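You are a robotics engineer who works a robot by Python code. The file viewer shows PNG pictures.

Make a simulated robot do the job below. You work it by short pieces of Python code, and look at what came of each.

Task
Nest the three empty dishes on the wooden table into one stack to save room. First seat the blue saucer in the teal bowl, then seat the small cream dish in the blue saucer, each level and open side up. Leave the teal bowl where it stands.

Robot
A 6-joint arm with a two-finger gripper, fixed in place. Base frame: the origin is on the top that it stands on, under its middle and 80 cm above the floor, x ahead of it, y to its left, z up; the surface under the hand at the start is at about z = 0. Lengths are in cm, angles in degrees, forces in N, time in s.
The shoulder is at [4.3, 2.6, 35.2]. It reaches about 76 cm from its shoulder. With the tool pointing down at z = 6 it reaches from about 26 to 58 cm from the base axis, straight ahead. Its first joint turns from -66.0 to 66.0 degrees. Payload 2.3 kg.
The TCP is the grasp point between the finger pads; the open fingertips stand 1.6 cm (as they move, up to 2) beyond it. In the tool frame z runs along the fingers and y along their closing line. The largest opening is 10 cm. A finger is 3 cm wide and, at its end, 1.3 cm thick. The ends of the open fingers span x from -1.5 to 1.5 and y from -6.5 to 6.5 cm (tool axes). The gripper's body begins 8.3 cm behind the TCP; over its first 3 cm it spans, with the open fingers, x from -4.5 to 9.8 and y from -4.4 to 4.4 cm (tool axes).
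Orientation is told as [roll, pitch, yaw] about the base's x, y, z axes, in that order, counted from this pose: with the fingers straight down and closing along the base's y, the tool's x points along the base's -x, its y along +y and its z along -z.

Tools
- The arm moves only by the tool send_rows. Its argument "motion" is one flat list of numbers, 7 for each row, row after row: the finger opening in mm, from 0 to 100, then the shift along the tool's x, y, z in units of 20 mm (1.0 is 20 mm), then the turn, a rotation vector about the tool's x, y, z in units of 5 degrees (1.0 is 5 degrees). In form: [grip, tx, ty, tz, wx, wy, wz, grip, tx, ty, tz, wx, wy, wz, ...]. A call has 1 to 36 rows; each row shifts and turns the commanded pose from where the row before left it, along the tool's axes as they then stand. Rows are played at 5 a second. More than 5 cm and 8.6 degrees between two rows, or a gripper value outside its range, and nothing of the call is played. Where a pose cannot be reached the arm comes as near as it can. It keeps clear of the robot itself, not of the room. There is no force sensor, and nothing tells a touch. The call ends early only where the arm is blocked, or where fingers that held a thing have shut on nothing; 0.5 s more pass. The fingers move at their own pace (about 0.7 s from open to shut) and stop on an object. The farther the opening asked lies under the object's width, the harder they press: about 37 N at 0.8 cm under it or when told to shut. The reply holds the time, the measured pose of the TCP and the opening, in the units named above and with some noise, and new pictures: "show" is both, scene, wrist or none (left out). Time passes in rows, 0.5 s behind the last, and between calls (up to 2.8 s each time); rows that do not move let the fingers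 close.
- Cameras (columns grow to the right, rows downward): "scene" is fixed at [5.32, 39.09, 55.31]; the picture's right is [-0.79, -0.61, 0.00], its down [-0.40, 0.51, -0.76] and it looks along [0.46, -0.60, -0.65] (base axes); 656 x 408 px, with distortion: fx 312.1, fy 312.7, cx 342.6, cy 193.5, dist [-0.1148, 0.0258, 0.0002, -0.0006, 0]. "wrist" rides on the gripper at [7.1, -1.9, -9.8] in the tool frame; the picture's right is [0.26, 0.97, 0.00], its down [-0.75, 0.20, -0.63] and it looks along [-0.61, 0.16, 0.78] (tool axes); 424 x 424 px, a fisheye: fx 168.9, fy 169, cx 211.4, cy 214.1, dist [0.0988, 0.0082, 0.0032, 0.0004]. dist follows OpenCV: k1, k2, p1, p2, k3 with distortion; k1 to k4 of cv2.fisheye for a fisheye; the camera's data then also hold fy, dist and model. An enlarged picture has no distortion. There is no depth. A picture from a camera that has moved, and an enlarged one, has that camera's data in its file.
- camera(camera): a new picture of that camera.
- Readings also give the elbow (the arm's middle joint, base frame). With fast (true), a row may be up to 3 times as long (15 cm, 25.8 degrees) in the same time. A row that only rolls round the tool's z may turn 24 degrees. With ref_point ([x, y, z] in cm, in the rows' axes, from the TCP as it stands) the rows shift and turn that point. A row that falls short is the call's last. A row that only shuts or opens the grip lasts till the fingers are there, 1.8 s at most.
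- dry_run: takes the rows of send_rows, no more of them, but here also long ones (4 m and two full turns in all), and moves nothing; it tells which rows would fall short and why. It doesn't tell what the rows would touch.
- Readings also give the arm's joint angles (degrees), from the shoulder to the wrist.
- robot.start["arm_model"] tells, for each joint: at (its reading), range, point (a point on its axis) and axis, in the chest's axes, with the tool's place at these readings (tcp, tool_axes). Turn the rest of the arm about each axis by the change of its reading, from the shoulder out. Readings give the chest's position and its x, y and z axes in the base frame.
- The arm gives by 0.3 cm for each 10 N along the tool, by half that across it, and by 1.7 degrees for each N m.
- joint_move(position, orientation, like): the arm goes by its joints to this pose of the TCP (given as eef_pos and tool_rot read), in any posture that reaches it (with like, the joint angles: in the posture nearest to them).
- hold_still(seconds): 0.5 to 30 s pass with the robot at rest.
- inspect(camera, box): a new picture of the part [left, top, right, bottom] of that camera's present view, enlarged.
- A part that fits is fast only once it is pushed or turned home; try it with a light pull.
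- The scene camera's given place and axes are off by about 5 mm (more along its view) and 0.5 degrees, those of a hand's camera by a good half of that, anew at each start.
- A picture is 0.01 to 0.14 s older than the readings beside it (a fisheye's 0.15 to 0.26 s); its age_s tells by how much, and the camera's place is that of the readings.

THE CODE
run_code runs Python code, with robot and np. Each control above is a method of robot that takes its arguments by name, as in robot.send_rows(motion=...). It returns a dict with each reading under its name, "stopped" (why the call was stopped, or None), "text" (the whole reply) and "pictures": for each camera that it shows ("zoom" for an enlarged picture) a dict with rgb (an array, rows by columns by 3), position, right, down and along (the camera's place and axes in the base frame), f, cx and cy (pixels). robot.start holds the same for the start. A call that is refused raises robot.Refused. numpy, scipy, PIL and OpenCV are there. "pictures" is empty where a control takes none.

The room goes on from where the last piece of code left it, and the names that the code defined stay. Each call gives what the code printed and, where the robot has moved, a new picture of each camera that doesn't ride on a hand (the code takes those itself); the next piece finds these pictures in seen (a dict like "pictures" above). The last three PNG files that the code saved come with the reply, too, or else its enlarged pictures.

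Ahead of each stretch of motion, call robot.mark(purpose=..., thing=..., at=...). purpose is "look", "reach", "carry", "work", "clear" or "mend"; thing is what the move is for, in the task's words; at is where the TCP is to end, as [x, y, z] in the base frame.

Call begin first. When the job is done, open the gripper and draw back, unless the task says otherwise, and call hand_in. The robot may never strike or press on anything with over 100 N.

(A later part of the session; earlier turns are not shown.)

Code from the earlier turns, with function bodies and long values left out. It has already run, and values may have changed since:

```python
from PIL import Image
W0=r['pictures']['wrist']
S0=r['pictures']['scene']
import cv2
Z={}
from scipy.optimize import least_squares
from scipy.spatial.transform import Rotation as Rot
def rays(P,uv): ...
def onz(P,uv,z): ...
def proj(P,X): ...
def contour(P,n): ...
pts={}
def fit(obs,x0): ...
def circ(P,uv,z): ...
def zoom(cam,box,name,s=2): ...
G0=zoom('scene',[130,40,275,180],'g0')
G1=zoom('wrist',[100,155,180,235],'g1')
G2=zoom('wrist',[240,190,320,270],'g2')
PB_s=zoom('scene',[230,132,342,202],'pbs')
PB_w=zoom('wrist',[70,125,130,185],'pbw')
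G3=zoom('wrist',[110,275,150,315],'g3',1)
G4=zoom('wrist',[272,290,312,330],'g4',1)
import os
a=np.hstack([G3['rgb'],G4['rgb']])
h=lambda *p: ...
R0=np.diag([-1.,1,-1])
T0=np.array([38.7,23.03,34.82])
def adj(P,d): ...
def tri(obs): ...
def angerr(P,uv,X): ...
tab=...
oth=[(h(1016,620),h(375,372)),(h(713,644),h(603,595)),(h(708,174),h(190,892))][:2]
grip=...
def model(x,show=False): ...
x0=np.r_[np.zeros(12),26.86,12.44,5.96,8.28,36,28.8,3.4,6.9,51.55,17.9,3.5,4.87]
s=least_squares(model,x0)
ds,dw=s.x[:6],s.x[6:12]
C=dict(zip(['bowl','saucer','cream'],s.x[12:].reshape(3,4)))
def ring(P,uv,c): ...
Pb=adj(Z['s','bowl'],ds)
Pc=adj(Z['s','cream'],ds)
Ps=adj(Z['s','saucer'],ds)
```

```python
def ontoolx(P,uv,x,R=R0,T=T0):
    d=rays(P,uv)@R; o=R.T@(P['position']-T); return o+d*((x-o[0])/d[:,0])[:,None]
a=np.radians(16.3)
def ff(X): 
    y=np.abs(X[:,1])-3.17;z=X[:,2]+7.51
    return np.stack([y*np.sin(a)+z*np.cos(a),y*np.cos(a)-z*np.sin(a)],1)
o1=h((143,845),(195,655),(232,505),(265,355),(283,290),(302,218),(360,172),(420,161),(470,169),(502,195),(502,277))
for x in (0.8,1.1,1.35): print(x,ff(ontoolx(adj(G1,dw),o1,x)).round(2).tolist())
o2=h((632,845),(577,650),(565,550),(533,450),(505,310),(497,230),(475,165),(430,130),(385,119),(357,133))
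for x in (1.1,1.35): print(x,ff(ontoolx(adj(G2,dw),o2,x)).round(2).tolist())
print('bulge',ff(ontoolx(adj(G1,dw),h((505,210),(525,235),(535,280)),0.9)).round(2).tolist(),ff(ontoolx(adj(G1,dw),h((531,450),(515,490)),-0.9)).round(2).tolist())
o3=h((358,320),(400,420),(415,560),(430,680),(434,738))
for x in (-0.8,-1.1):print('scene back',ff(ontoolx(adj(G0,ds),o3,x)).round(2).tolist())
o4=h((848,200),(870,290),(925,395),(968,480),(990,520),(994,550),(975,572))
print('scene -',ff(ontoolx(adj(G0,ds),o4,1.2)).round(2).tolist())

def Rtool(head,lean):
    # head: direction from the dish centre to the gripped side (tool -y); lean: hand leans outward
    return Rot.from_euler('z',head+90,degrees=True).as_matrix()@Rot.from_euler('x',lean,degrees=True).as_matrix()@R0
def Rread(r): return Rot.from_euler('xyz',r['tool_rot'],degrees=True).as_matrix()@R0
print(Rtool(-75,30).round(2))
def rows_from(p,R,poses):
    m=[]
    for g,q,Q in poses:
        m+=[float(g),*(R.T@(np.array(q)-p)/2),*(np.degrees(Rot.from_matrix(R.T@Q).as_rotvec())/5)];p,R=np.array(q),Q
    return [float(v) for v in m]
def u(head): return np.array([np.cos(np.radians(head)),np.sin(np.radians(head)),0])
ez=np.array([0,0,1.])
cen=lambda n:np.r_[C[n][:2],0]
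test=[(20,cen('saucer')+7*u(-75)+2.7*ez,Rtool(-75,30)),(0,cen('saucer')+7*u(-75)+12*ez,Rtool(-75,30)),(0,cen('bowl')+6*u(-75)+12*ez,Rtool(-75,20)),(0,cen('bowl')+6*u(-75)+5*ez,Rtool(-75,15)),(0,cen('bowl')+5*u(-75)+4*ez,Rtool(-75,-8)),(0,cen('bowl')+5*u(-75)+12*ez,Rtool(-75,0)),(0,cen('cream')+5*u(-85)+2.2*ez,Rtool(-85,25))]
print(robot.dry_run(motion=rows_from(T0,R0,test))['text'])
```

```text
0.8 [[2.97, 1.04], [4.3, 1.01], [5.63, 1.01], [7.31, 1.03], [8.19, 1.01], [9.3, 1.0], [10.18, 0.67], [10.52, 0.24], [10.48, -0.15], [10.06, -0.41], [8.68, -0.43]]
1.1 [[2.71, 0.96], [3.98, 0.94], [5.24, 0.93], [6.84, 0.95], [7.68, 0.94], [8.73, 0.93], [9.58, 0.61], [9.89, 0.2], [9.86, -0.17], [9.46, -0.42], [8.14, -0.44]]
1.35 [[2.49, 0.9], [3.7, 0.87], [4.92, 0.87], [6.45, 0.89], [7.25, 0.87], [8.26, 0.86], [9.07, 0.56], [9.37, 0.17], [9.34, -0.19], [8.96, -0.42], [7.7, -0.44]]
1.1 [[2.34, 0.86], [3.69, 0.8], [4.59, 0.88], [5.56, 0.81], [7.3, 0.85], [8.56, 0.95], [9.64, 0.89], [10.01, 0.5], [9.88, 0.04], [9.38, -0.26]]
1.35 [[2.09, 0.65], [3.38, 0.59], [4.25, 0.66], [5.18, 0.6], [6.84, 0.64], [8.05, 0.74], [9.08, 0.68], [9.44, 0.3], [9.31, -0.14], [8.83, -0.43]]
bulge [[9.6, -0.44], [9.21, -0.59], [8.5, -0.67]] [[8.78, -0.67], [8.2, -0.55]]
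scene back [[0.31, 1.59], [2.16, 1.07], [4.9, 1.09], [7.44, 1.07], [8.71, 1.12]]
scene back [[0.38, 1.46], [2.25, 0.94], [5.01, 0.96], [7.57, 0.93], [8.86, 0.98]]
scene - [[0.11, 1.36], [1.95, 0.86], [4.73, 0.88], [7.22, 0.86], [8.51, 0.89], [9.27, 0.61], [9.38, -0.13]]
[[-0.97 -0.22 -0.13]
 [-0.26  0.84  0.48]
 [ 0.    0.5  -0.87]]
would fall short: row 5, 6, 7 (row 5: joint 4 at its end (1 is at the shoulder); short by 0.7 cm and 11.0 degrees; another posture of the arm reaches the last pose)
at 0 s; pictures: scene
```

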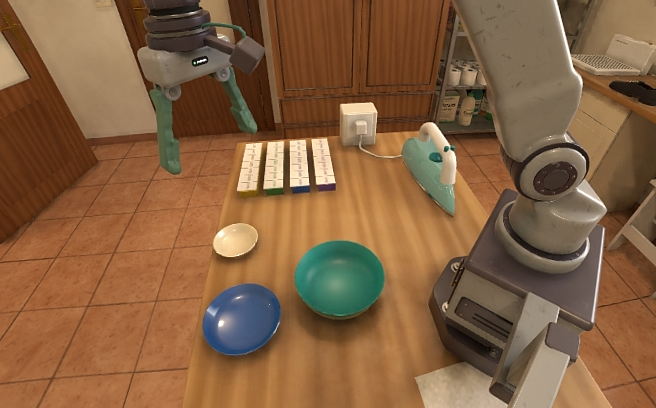

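```python
AM=robot.start['arm_model'];CH=np.array([-0.04,0,35.26])
def fk(q):
    R=np.eye(3);t=np.zeros(3);P=[]
    for i in range(7):
        p=np.array(AM['point'][i]);P.append(R@p+t+CH)
        if i==2: continue
        Ri=Rot.from_rotvec(np.array(AM['axis'][i])*np.radians(q[i]-AM['at'][i])).as_matrix()
        t=t+R@(p-Ri@p);R=R@Ri
    return R@np.array(AM['tcp'])+t+CH,R@np.array(AM['tool_axes']).T,P
def ik(p,R,q0=None):
    q0=np.array(AM['at'] if q0 is None else q0);ix=[0,1,3,4,5,6]
    def f(x):
        q=np.zeros(7);q[ix]=x;a,b,_=fk(q);return np.r_[a-p,20*Rot.from_matrix(b.T@R).as_rotvec()]
    s=least_squares(f,q0[ix]);q=np.zeros(7);q[ix]=s.x;return q.round(1),round(s.cost,3)
for hd in(-55,-45,-35,-20):
    print(hd)
    for r_,z_,l in[(6,12,22),(6.5,5,15),(6.3,4.5,0),(5,4,-10),(5,9,0),(3,10,0)]:
        print('  ',r_,z_,l,ik(cen('bowl')+r_*u(hd)+z_*ez,Rtool(hd,l)))
for hd in(-75,-60,-50,-40,-30):
    print(hd,ik(cen('saucer')+7*u(hd)+2.7*ez,Rtool(hd,30)))
for hd in(-100,-90,-80,-70,-60):
    print(hd,ik(cen('cream')+5*u(hd)+2.2*ez,Rtool(hd,25)))
```

```text
-55
   6 12 22 (array([ -1.7,  43.4,   0. , 125. ,  39. ,  29.9, -70.4]), np.float64(0.0))
   6.5 5 15 (array([ -4.5,  55.7,   0. , 124.1,  58.8,  15.1, -89.3]), np.float64(0.0))
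   6.3 4.5 0 (array([-13.6,  54.9,   0. , 130.3,   0. ,  -5.2, -21.4]), np.float64(0.0))
   5 4 -10 (array([-22.6,  56.8,   0. , 133. ,  39.8, -15.4, -51.4]), np.float64(0.0))
   5 9 0 (array([-1.590e+01,  4.470e+01,  0.000e+00,  1.344e+02, -1.000e-01,
        9.000e-01, -1.910e+01]), np.float64(0.0))
   3 10 0 (array([-19.4,  42.2,   0. , 136.3,  -0. ,   1.5, -15.5]), np.float64(0.0))
-45
   6 12 22 (array([ -4.1,  44.8,   0. , 120. ,  30.5,  33.9, -69.1]), np.float64(0.0))
   6.5 5 15 (array([ -6.5,  56.2,   0. , 119.8,  41.6,  17.8, -79.7]), np.float64(0.0))
   6.3 4.5 0 (array([-14.5,  54.9,   0. , 128. ,   0. ,  -2.9, -30.6]), np.float64(0.0))
   5 4 -10 (array([-22.7,  56.7,   0. , 132.5,  35.8, -15.9, -57.3]), np.float64(0.0))
   5 9 0 (array([-16.5,  44.9,   0. , 132.5,  -0. ,   2.6, -28.5]), np.float64(0.0))
   3 10 0 (array([-19.8,  42.4,   0. , 135.1,  -0. ,   2.6, -25.2]), np.float64(0.0))
-35
   6 12 22 (array([ -6.7,  46.1,   0. , 115.3,  24. ,  37.8, -69.8]), np.float64(0.0))
   6.5 5 15 (array([ -8.7,  56.8,   0. , 115.9,  30.1,  20.9, -75.7]), np.float64(0.0))
   6.3 4.5 0 (array([-1.560e+01,  5.510e+01,  0.000e+00,  1.258e+02,  1.000e-01,
       -9.000e-01, -3.950e+01]), np.float64(0.0))
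   5 4 -10 (array([-22.9,  56.7,   0. , 132. ,  31.4, -16.4, -62.8]), np.float64(0.0))
   5 9 0 (array([-17.4,  45.2,   0. , 130.7,  -0. ,   4.1, -37.6]), np.float64(0.0))
   3 10 0 (array([-20.3,  42.5,   0. , 134. ,  -0. ,   3.5, -34.7]), np.float64(0.0))
-20
   6 12 22 (array([-11. ,  48. ,   0. , 109.4,  16.4,  42.9, -73.1]), np.float64(0.0))
   6.5 5 15 (array([-12.5,  57.8,   0. , 110.7,  18.9,  25.4, -75.6]), np.float64(0.0))
   6.3 4.5 0 (array([-17.6,  55.3,   0. , 123. ,  -0. ,   1.6, -52.4]), np.float64(0.0))
   5 4 -10 (array([-23.4,  56.7,   0. , 131.4,  24.3, -16.8, -70.5]), np.float64(0.0))
   5 9 0 (array([-19. ,  45.6,   0. , 128.4,  -0. ,   6. , -51. ]), np.float64(0.0))
   3 10 0 (array([-21.2,  42.8,   0. , 132.6,  -0. ,   4.7, -48.7]), np.float64(0.0))
-75 (array([ -16.6,   68. ,    0. ,   97.2, -112.5,  -32.8,  118.1]), np.float64(0.0))
-60 (array([-17.2,  71.9,   0. ,  82.7,  46. ,  42.7, -52. ]), np.float64(0.0))
-50 (array([-18.3,  75.5,   0. ,  71.8,  36.7,  51.1, -49.8]), np.float64(0.0))
-40 (array([-19.8,  79.9,   0. ,  59.4,  29.8,  60.5, -49.7]), np.float64(0.0))
-30 (array([-21.6,  85.8,   0. ,  44.5,  24.5,  71.2, -50.8]), np.float64(0.0))
-100 (array([  -4.7,   75.1,    0. ,   71.6, -135. ,  -35.3,  156.9]), np.float64(0.0))
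-90 (array([  -4.2,   78.9,    0. ,   60.9, -143.1,  -44.5,  156.5]), np.float64(0.0))
-80 (array([ -4.3,  84.2,   0. ,  47.3,  30.8,  55.3, -25. ]), np.float64(0.0))
-70 (array([ -4.7,  94. ,   0. ,  24. ,  25.6,  70.9, -25.6]), np.float64(0.0))
-60 (array([ -5.6,  99.2,   0. ,  11.1,  23. ,  78.6, -30.3]), np.float64(0.835))
at 0 s; pictures: none, as the robot has not moved
```

```python
from scipy.interpolate import CubicSpline,PchipInterpolator
cmd={'p':T0.copy(),'R':R0.copy(),'g':100.,'hd':-90.,'l':0.}
def plan(ways,n,ease=True,ts=None):
    # ways: (grip, pos, head, lean)
    K=np.array([[cmd['g'],*cmd['p'],cmd['hd'],cmd['l']]]+[[g,*p,hd,l] for g,p,hd,l in ways],float)
    d=np.r_[0,np.cumsum(np.linalg.norm(np.diff(K[:,1:]*[1,1,1,.2,.2],axis=0),axis=1)+1e-3)]
    d=d/d[-1] if ts is None else np.r_[0,ts]
    t=np.arange(1,n+1)/n
    if ease:t=t*t*(3-2*t)
    return PchipInterpolator(d,K)(t)
def go(V,dry=False,show='none'):
    poses=[(v[0],v[1:4],Rtool(v[4],v[5])) for v in V]
    m=rows_from(cmd['p'],cmd['R'],poses);M=np.array(m).reshape(-1,7)
    M[:,0]=np.clip(M[:,0],0,100);m=M.ravel().tolist()
    d=robot.dry_run(motion=m)['text']
    print('max step',(np.linalg.norm(M[:,1:4],axis=1).max()*2).round(2),(np.linalg.norm(M[:,4:],axis=1).max()*5).round(2),d)
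    if dry or 'would fall short' in d:return
    r=robot.send_rows(motion=m,show=show)
    v=V[-1];cmd.update(p=np.array(v[1:4]),R=poses[-1][2],g=v[0],hd=v[4],l=v[5])
    print('cmd',cmd['p'].round(2),Rot.from_matrix(cmd['R']@R0.T).as_euler('xyz',degrees=True).round(1));print(r['text'],r['stopped']);return r
HD,L=-55,29
gp=cen('saucer')+6.9*u(HD)+2.75*ez;back=-Rtool(HD,L)[:,2]
robot.mark(purpose='reach',thing='blue saucer',at=gp.round(1).tolist())
V=plan([(20,gp+4*back,HD,L)],13)
r1=go(V,show='wrist')
if r1: Image.fromarray(r1['pictures']['wrist']['rgb']).resize((1060,1060),Image.LANCZOS).save('w1.png')
```

```text
max step 3.3 5.23 every row is in reach
cmd [40.92 21.86  6.25] [29. -0. 35.]
clock: 3.0
eef_pos: [40.81, 21.77, 6.24]
tool_rot: [29.1, 0.2, 35.0]
finger_gap: 2.17
joint angles: [-15.8, 67.9, 0.0, 79.7, 37.1, 49.4, -48.0]
elbow: [32.26, 9.13, 43.9]
joints allow a turn about the tool's z of: [220.0, -120.0]
chest position: [-0.08, 0.0, 35.26]
chest axes: [[1.0, 0.0, 0.0], [0.0, 1.0, 0.0], [0.0, 0.0, 1.0]] None
at 3 s; pictures: scene, w1.png
```

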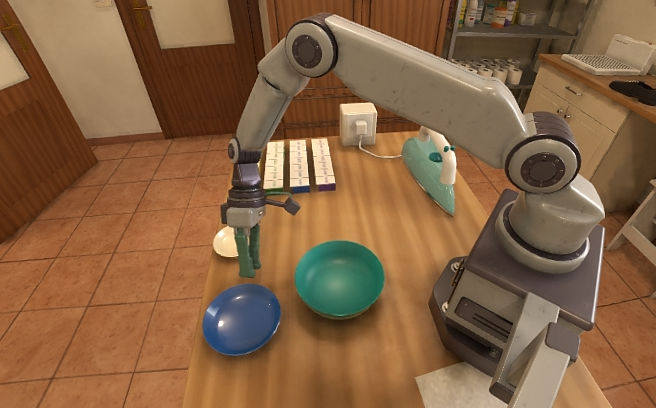

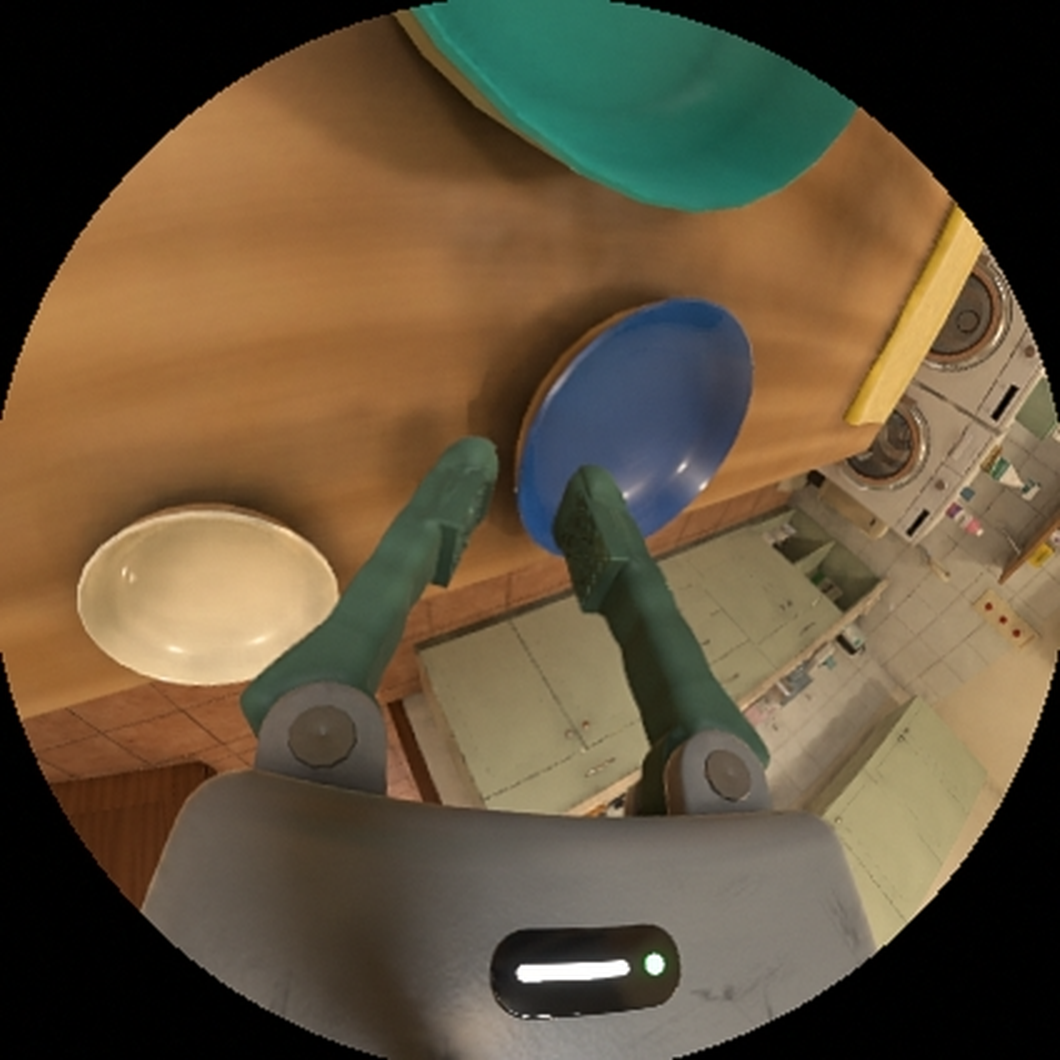

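```python
def wadj(P,d=None):
    d=dw if d is None else d
    A=np.stack([P['right'],P['down'],P['along']],1)@np.stack([W0['right'],W0['down'],W0['along']],1).T
    return adj(P,np.r_[A@d[:3],A@d[3:]])
def circle(c,r,n=(0,0,1),N=120):
    n=np.array(n,float);a=np.cross(n,[0,1,0]);a/=np.linalg.norm(a);b=np.cross(n,a);t=np.linspace(0,2*np.pi,N)[:,None]
    return np.array(c)+r*(np.cos(t)*a+np.sin(t)*b)
def over(P,curves,name,s=2):
    im=cv2.resize(P['rgb'],None,fx=s,fy=s,interpolation=cv2.INTER_CUBIC)
    for X in curves:
        for p in (proj(P,X)+.5)*s-.5:
            if np.abs(p).max()<5000: cv2.circle(im,(int(round(p[0])),int(round(p[1]))),1,(255,0,0),-1)
    Image.fromarray(im).save(name+'.png')
A1=zoom('wrist',[200,114,308,228],'a1');A2=zoom('wrist',[60,192,140,280],'a2')
r=robot.camera(camera='wrist');W1=r['pictures']['wrist'];print(r['text'],W1['position'],A1['position'])
over(wadj(A1),[circle(C['saucer'][:3],7.0)],'a1');over(wadj(A2),[circle(C['cream'][:3],5.0)],'a2')
over(wadj(W1),[circle(C[n][:3],C[n][3]) for n in C],'w1',3)
```

```text
taken [38.8  12.4  13.84] [38.8  12.4  13.84]
at 3 s; pictures: a1.png, a2.png, w1.png
```

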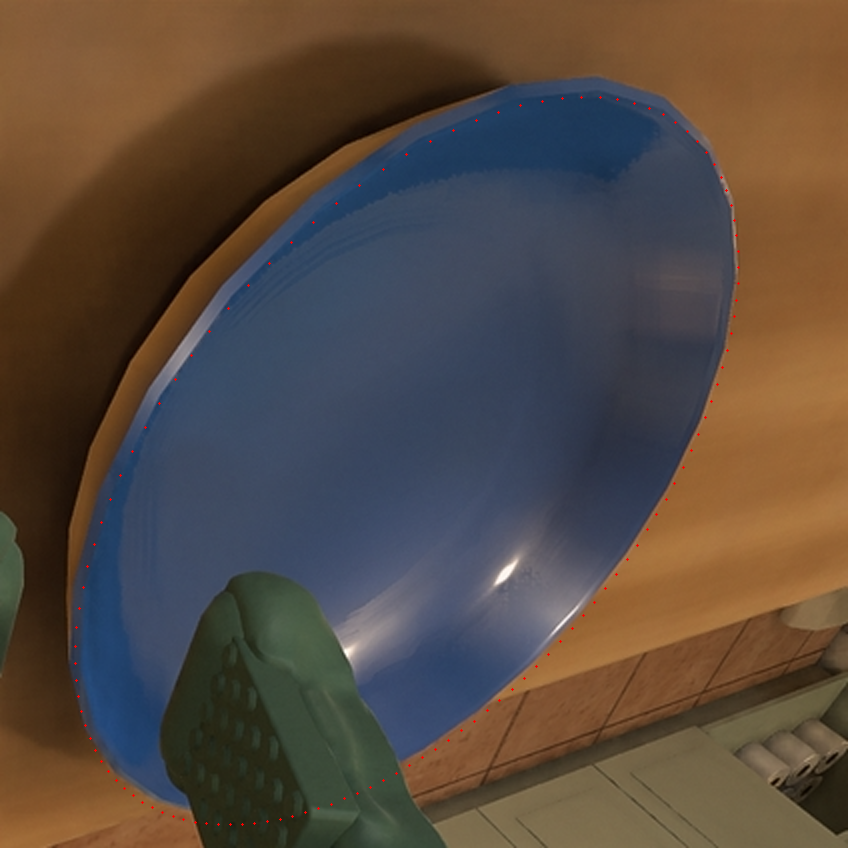

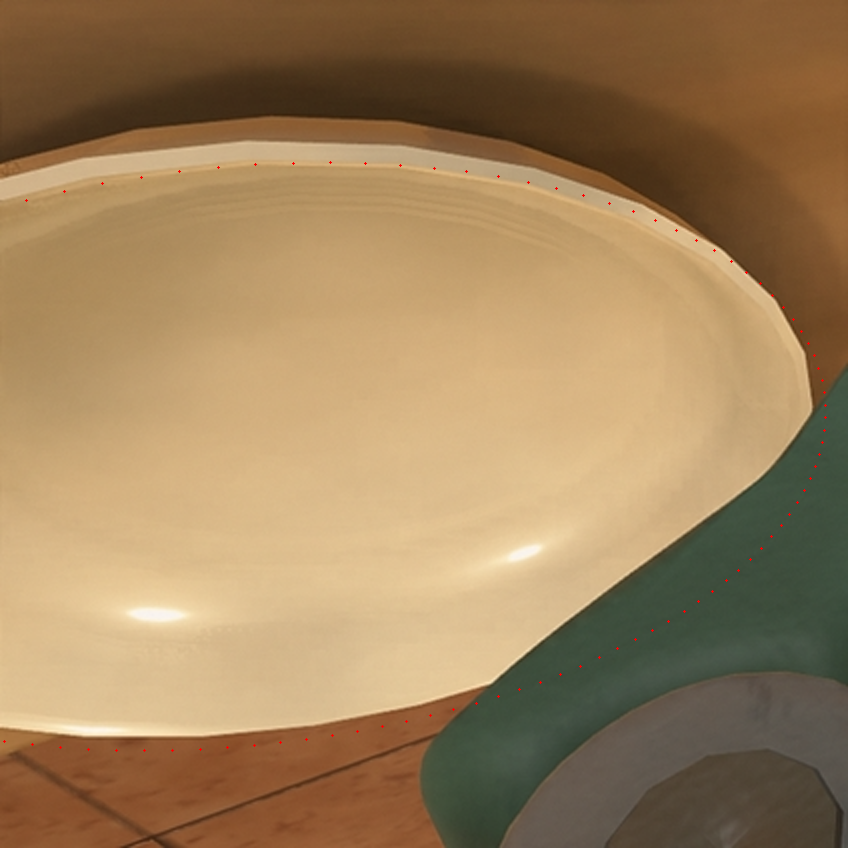

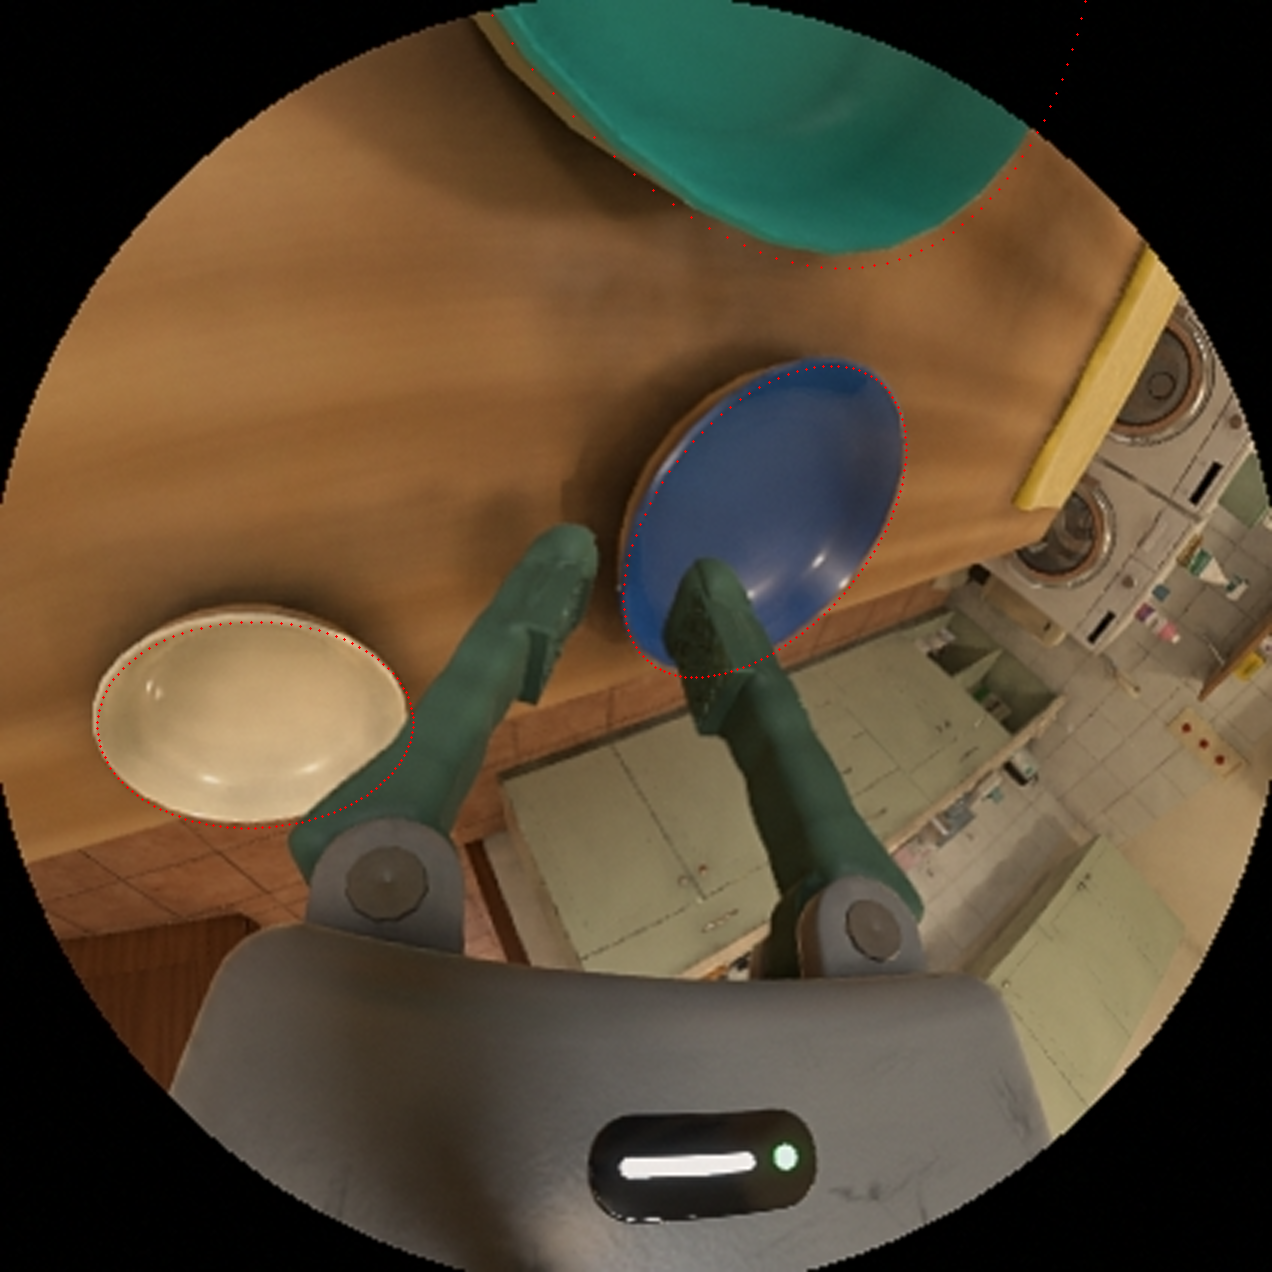

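```python
extra=[('saucer',A1,h((108,770),(88,738),(73,688),(72,622),(85,548),(111,468),(151,385),(218,295),(305,205),(410,127),(510,86),(598,77),(664,97),(708,140),(731,200),(735,267),(724,340),(702,415),(668,485),(630,550),(583,610),(533,661),(481,705),(430,743))),
('cream',A2,h((83,158),(248,141),(395,146),(527,166),(637,203),(720,247),(776,298),(805,352),(813,408),(490,686),(415,706),(315,725),(207,736),(92,737))),
('bowl',W1,(np.array([(492,14),(540,85),(612,152),(690,205),(770,241),(838,255),(898,247),(950,222),(990,187),(1025,138)])+.5)/3-.5)]
def model2(x):
    o=[model(x[:24])];e=x[24:30];o+=[e[:3]/.05,e[3:]/.1]
    for n,P,uv in extra:
        i=['bowl','saucer','cream'].index(n);c=x[12+4*i:16+4*i]
        X=onz(adj(wadj(P,x[6:12]),e),uv,c[2]);o.append((np.linalg.norm(X[:,:2]-c[:2],axis=1)-c[3])/(.06 if n=='bowl' else .025)/np.sqrt(len(uv)/4))
    return np.concatenate(o)
s2=least_squares(model2,np.r_[s.x,np.zeros(6)]);print(s2.cost,s2.x[:12].round(2),s2.x[24:].round(2));print(s2.x[12:24].reshape(3,4).round(2));model(s2.x,True)
print(np.sqrt(np.diag(np.linalg.inv(s2.jac.T@s2.jac))).round(2))
ds,dw=s2.x[:6],s2.x[6:12];C=dict(zip(['bowl','saucer','cream'],s2.x[12:24].reshape(3,4)));e1=s2.x[24:]
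Pa=adj(wadj(A1),e1);Pa2=adj(wadj(A2),e1)
ring(Pa,h((69,532),(90,450),(131,361),(191,275),(266,200),(345,146)),C['saucer'])
ring(Pa2,h((133,130),(272,116),(400,121),(515,141),(605,176)),C['cream'])
Pb=adj(Z['s','bowl'],ds);Pc=adj(Z['s','cream'],ds);Ps=adj(Z['s','saucer'],ds)
ring(Pc,h((480,690),(548,703),(625,702),(708,688),(783,661),(853,622),(910,576),(955,522)),C['cream'])
ring(Pb,h((445,681),(515,722),(590,741),(670,745),(750,734),(825,704),(885,662)),C['bowl'])
ring(Pb,h((412,490),(440,370),(530,298),(650,272),(780,300),(860,365),(897,470),(880,570)),C['bowl'])
print('inner rim',np.linalg.norm(onz(Pa,h((163,392),(228,303),(515,98)),C['saucer'][2])[:,:2]-C['saucer'][:2],axis=1),np.linalg.norm(onz(Pa2,h((248,162),(395,165)),C['cream'][2])[:,:2]-C['cream'][:2],axis=1))
```

```text
23.097119764056973 [-0.2   0.54 -0.91 -0.31  0.03 -0.14 -0.05  0.04  0.13 -0.11  0.27  0.08] [ 0.02  0.04  0.01  0.   -0.   -0.05]
[[26.58 12.28  4.9   8.53]
 [35.8  28.97  2.45  7.02]
 [52.12 17.69  1.74  5.02]]
[ 4.627e+01 -1.119e+01  3.000e-02]
[49.51 -7.94  0.07]
[ 5.121e+01 -6.250e+00  5.000e-02]
[54.55 -3.07 -0.08]
[56.29 -1.4  -0.14]
[50.04 -7.68  2.38]
[54.99 -2.78  2.36]
piv- [ 1.19 -3.19 -7.48]
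piv+ [ 1.18  3.18 -7.44]
tn- [ 1.05 -4.29 -2.13]
bn- [ 1.08 -5.07  0.48]
tf- [-1.11 -4.32 -2.06]
tn+ [ 1.01  4.26 -2.14]
[0.14 0.11 0.14 0.09 0.09 0.16 0.06 0.03 0.13 0.09 0.09 0.15 0.08 0.08
 0.11 0.03 0.09 0.06 0.11 0.02 0.1  0.08 0.12 0.02 0.04 0.04 0.05 0.08
 0.08 0.08]
z,r [0.87 6.29] 0.01 r by chord 6.39
z,r [0.43 4.37] 0.01 r by chord 4.64
z,r [0.61 4.47] 0.008 r by chord 4.57
z,r [1.81 7.62] 0.018 r by chord 7.65
z,r [0.31 5.8 ] 0.072 r by chord 13.57
inner rim [6.80187924 6.78870702 6.87286739] [4.77908889 4.77223904]
at 3 s; pictures: none, as the robot has not moved
```

```python
HD,L=-55,24
gp=cen('saucer')+6.9*u(HD)+2.6*ez
off=np.array([0.08,0.07,0.0])
robot.mark(purpose='reach',thing='blue saucer',at=gp.round(1).tolist())
V=plan([(15,gp+off,HD,L)],5)
V[:,0]=15
V=np.vstack([V,V[-1]]);V[-1,0]=0
r2=go(V)
W2=robot.camera(camera='wrist')['pictures']['wrist']
over(wadj(W2),[circle(C[n][:3],C[n][3]) for n in C],'w2',3)
B2=zoom('scene',[192,262,292,362],'b2');over(adj(B2,ds),[circle(C['saucer'][:3],7.02)],'b2')
F2=zoom('wrist',[175,165,255,245],'f2')
```

```text
max step 1.21 1.48 every row is in reach
cmd [39.84 23.39  2.6 ] [24.  0. 35.]
clock: 5.1
eef_pos: [40.02, 23.54, 2.49]
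tool_rot: [23.7, 0.1, 35.1]
finger_gap: 0.47
joint angles: [-20.1, 71.5, 0.0, 80.1, 36.4, 41.0, -45.4]
elbow: [31.93, 11.86, 42.13]
joints allow a turn about the tool's z of: [210.0, -120.0]
chest position: [-0.08, 0.0, 35.26]
chest axes: [[1.0, 0.0, 0.0], [0.0, 1.0, 0.0], [0.0, 0.0, 1.0]] None
at 5 s; pictures: scene, w2.png, b2.png, f2.png
```

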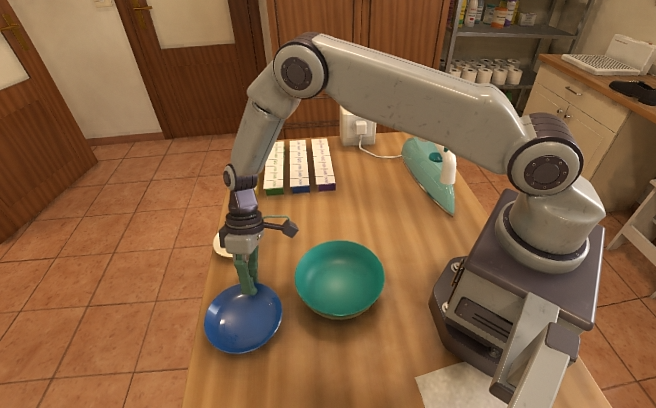

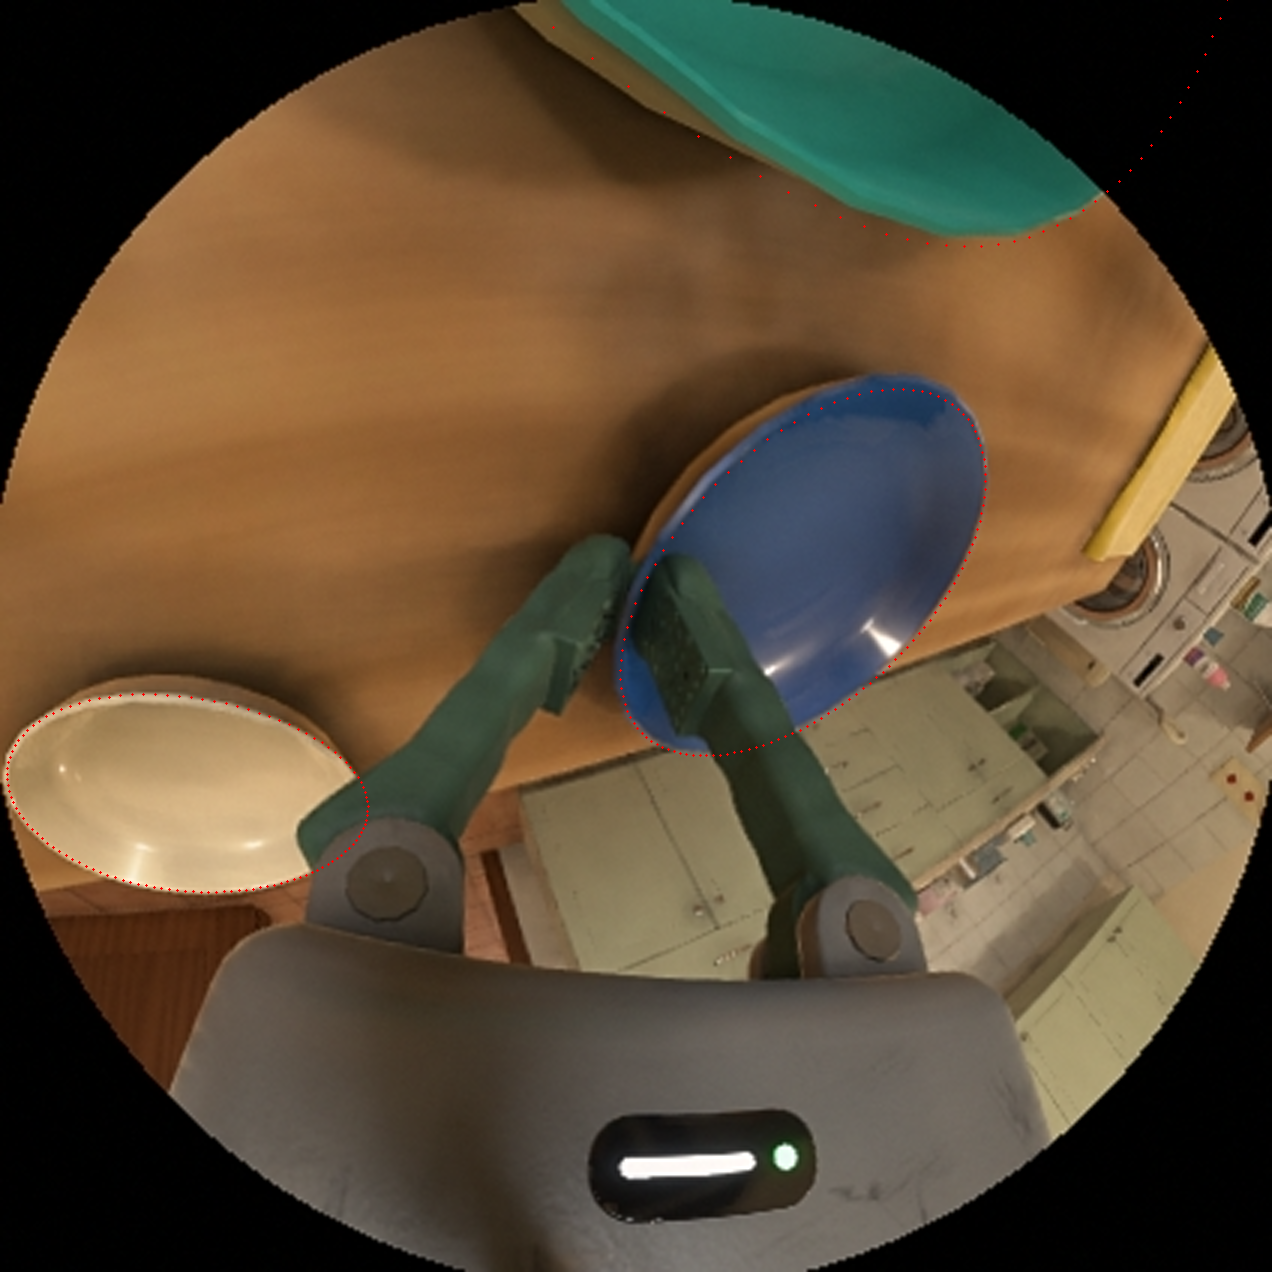

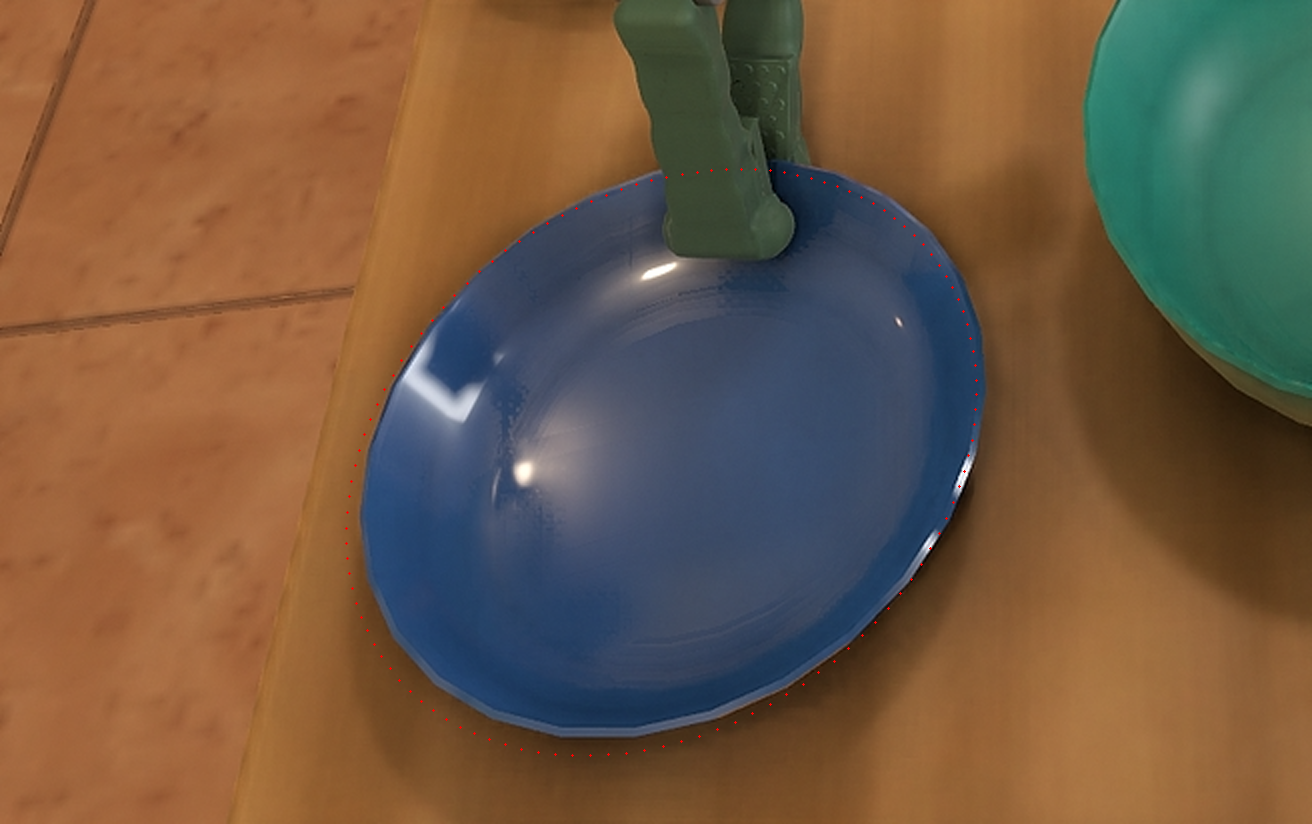

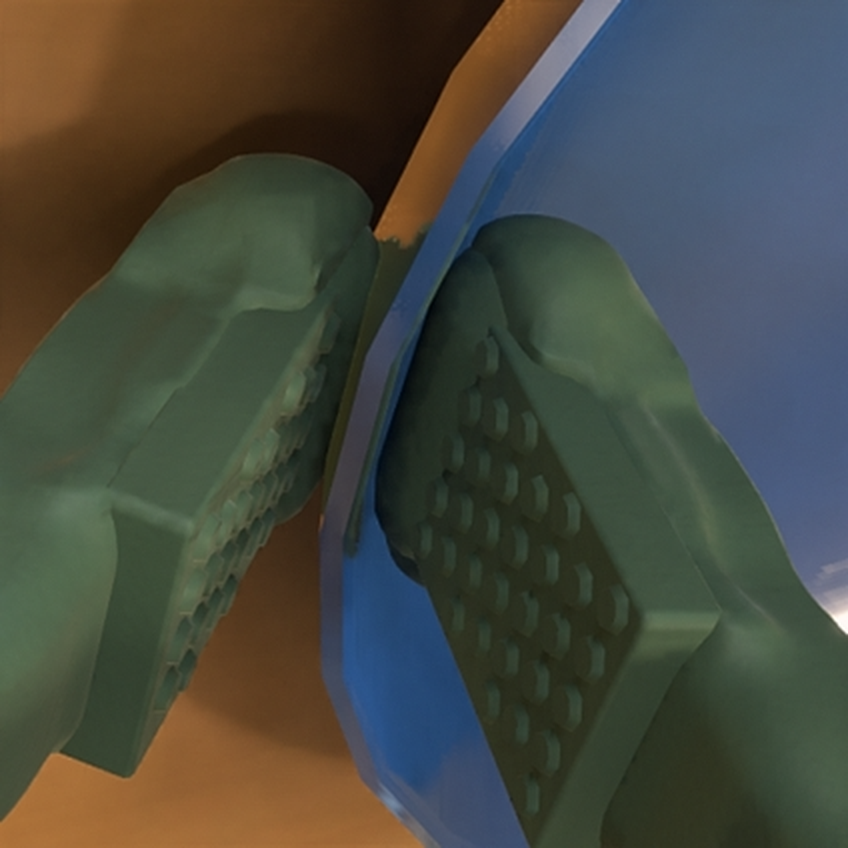

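```python
HB=-40
tp=cen('bowl')+6.2*u(HB)+5.3*ez
robot.mark(purpose='carry',thing='blue saucer',at=tp.round(1).tolist())
p=cmd['p']
V=plan([(0,p+3*ez,-55,24),(0,p+np.array([-.6,-1.2,7.5]),-54,24)],7)
r3=go(V)
W3=robot.camera(camera='wrist')['pictures']['wrist']
over(wadj(W3),[circle(C[n][:3],C[n][3]) for n in ('bowl','cream')],'w3',2)
B3=zoom('scene',[180,235,300,350],'b3')
F3=zoom('wrist',[200,118,335,255],'f3')
```

```text
max step 1.61 0.36 every row is in reach
cmd [39.24 22.19 10.1 ] [24.  0. 36.]
clock: 7.0
eef_pos: [39.13, 22.2, 10.14]
tool_rot: [23.9, -0.3, 36.0]
finger_gap: 0.0
joint angles: [-18.9, 58.1, 0.0, 89.7, 33.7, 44.6, -44.0]
elbow: [29.78, 10.21, 48.57]
joints allow a turn about the tool's z of: [210.0, -120.0]
chest position: [-0.08, 0.0, 35.26]
chest axes: [[1.0, 0.0, 0.0], [0.0, 1.0, 0.0], [0.0, 0.0, 1.0]]
stopped in row 7: the held thing left the tool; the commanded pose is now the measured one stopped in row 7: the held thing left the tool; the commanded pose is now the measured one
at 7 s; pictures: scene, w3.png, b3.png, f3.png
```

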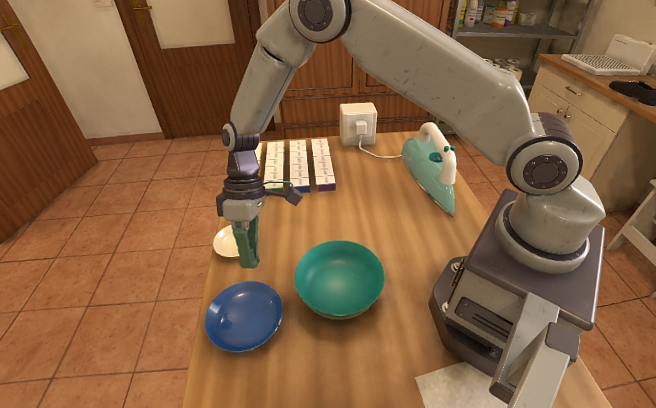

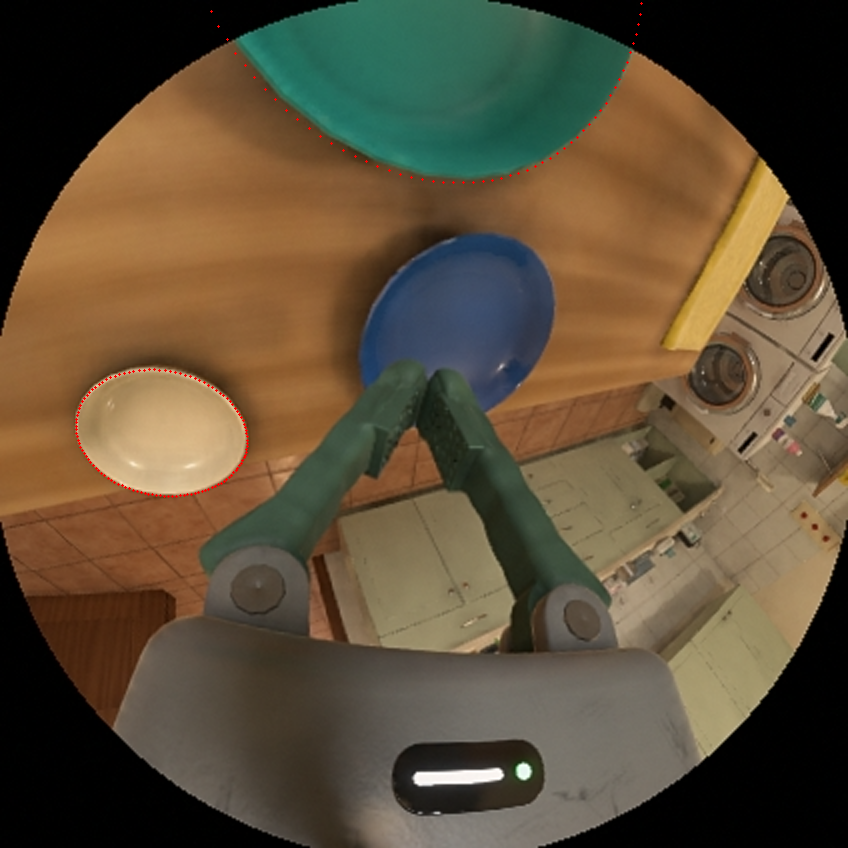

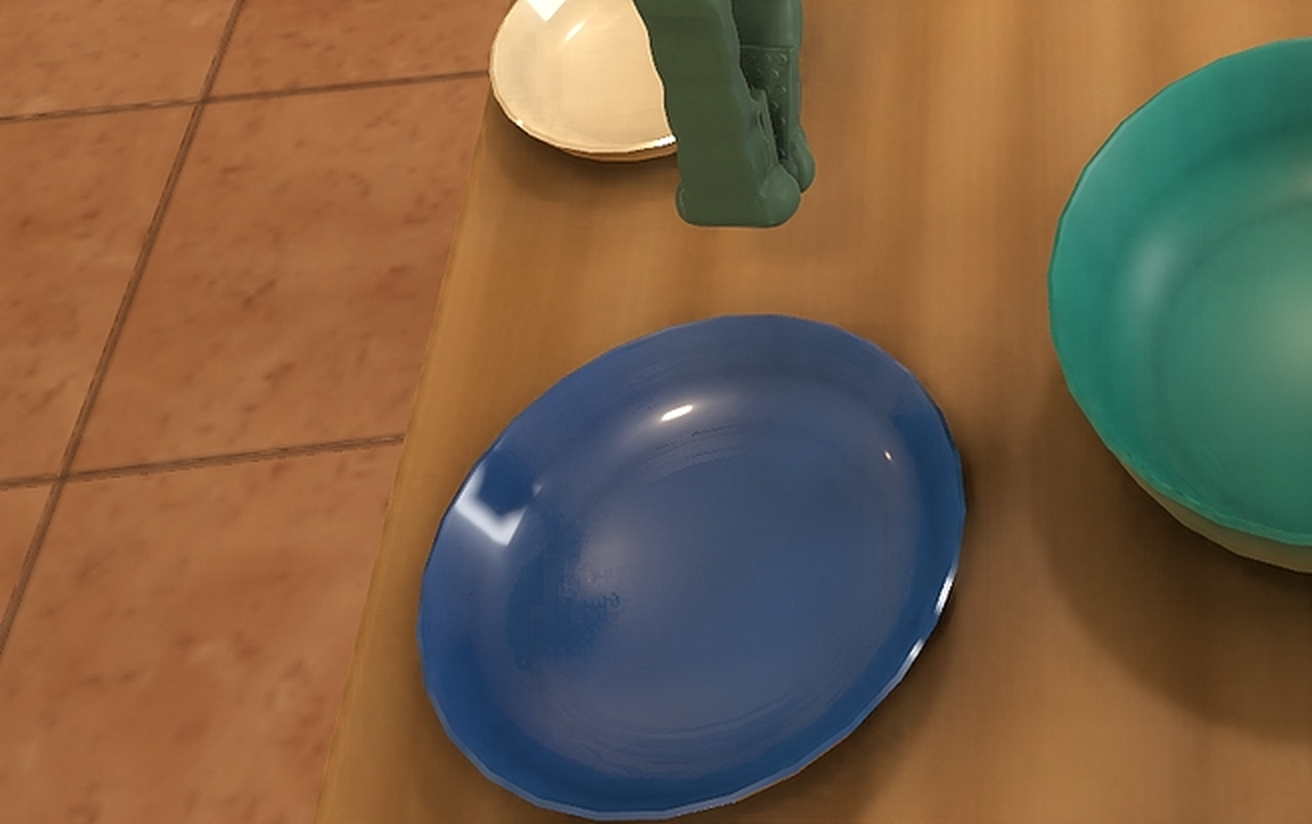

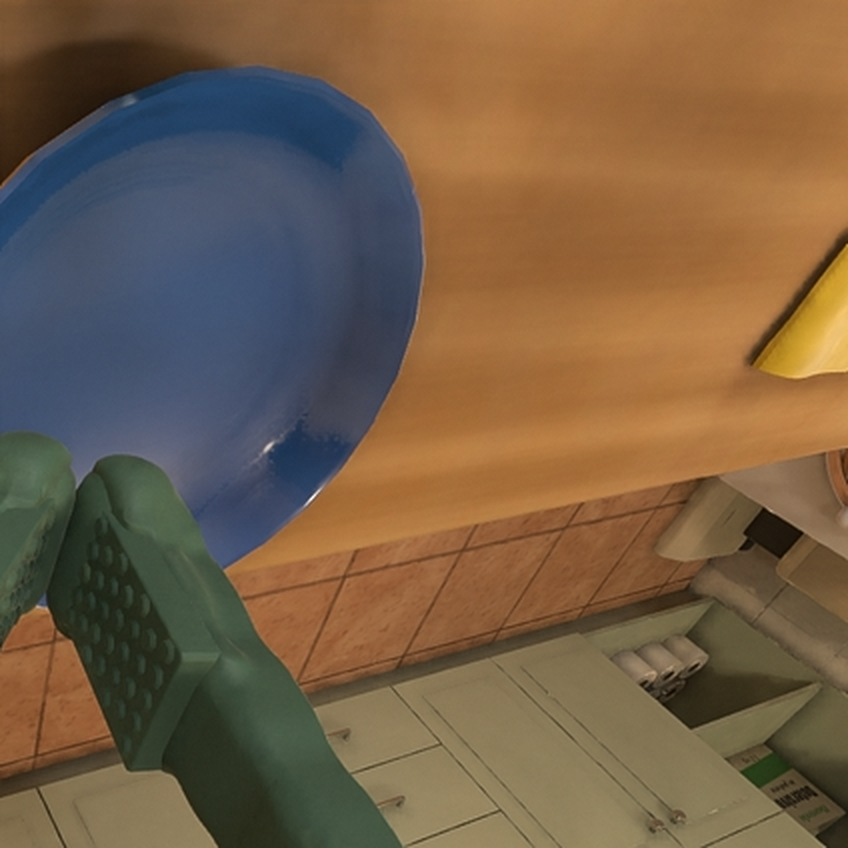

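```python
cmd.update(p=np.array(r3['eef_pos']),R=Rread(r3))
Wt=adj(W0,dw)
def intool(P):
    Q=dict(P);Q['position']=R0.T@(Wt['position']-T0)
    for k in('right','down','along'):Q[k]=R0.T@Wt[k]
    return Q
def fitpose(obs,c0,n0,r):
    n0=np.array(n0,float);a=np.cross(n0,[1,0,0]);a/=np.linalg.norm(a);b=np.cross(n0,a)
    def un(x):n=n0+x[3]*a+x[4]*b;return x[:3],n/np.linalg.norm(n)
    def f(x):
        c,n=un(x);o=[]
        for P,uv in obs:
            d=rays(P,uv);t=((c-P['position'])@n)/(d@n);X=P['position']+d*t[:,None]
            o.append((np.linalg.norm(X-c,axis=1)-r)*np.abs(d@n)**.5)
        return np.concatenate(o)
    s=least_squares(f,np.r_[c0,0,0],loss='soft_l1',f_scale=.03);return (*un(s.x),s.fun.std())
I3=np.eye(3);O=np.zeros(3)
def ff2(X):return np.round(X,2).tolist()
print('F2 pads',ff2(ontoolx(intool(F2),h((190,527),(330,305),(640,620),(492,327)),1.06,I3,O)))
print('F3 pads',ff2(ontoolx(intool(F3),h((183,657),(105,510)),1.06,I3,O)))
print('A1 pads',ff2(ontoolx(intool(A1),h((311,812),(238,638)),1.06,I3,O)))
print('G2 pads',ff2(ontoolx(intool(G2),h((361,405),(347,195)),1.06,I3,O)))
R2=Rread(r2);T2=np.array(r2['eef_pos'])
uvF=h((582,0),(468,156),(366,354),(321,530),(322,671),(358,775),(424,845))
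uvW=(np.array([(862,375),(912,375),(950,388),(975,413),(987,455),(984,505),(965,565),(930,625),(880,678),(820,720),(690,750),(655,742)])+.5)/3-.5
c,n,e=fitpose([(intool(F2),uvF),(intool(W2),uvW)],R2.T@(C['saucer'][:3]-T2),R2.T@ez,7.02)
X=circle(c,7.02,n,720);print(c.round(2),n.round(3),e,'rim nearest',X[np.argmin(np.linalg.norm(X,axis=1))].round(2),'world',(R2@c+T2).round(2),(R2@n).round(3))
uv=contour(B3,'saucer');print('now',circ(adj(B3,ds),uv,2.45),'before',circ(adj(Z['s','saucer'],ds),pts['s','saucer'],2.45),'gripped',circ(adj(B2,ds),contour(B2,'saucer'),2.45))
F4=zoom('wrist',[185,172,245,232],'f4');B4=zoom('scene',[222,218,276,272],'b4')
```

```text
F2 pads [[1.06, -1.36, -2.41], [1.06, -0.63, 0.18], [1.06, 1.25, -2.42], [1.06, 0.51, 0.38]]
F3 pads [[1.06, 1.16, -2.46], [1.06, 0.34, 0.35]]
A1 pads [[1.06, 1.8, -2.25], [1.06, 1.38, 0.6]]
G2 pads [[1.06, 4.21, -2.2], [1.06, 5.06, 0.57]]
[0.38 6.14 2.75] [ 0.021  0.388 -0.921] 0.04803914800208781 rim nearest [-0.   -0.32  0.02] world [35.84 28.82  2.43] [-0.007 -0.023  1.   ]
now (array([35.92, 28.37,  6.96]), 0.024) before (array([35.79, 28.97,  6.97]), 0.019) gripped (array([35.81, 28.64,  6.96]), 0.905)
at 7 s; pictures: f4.png, b4.png
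```

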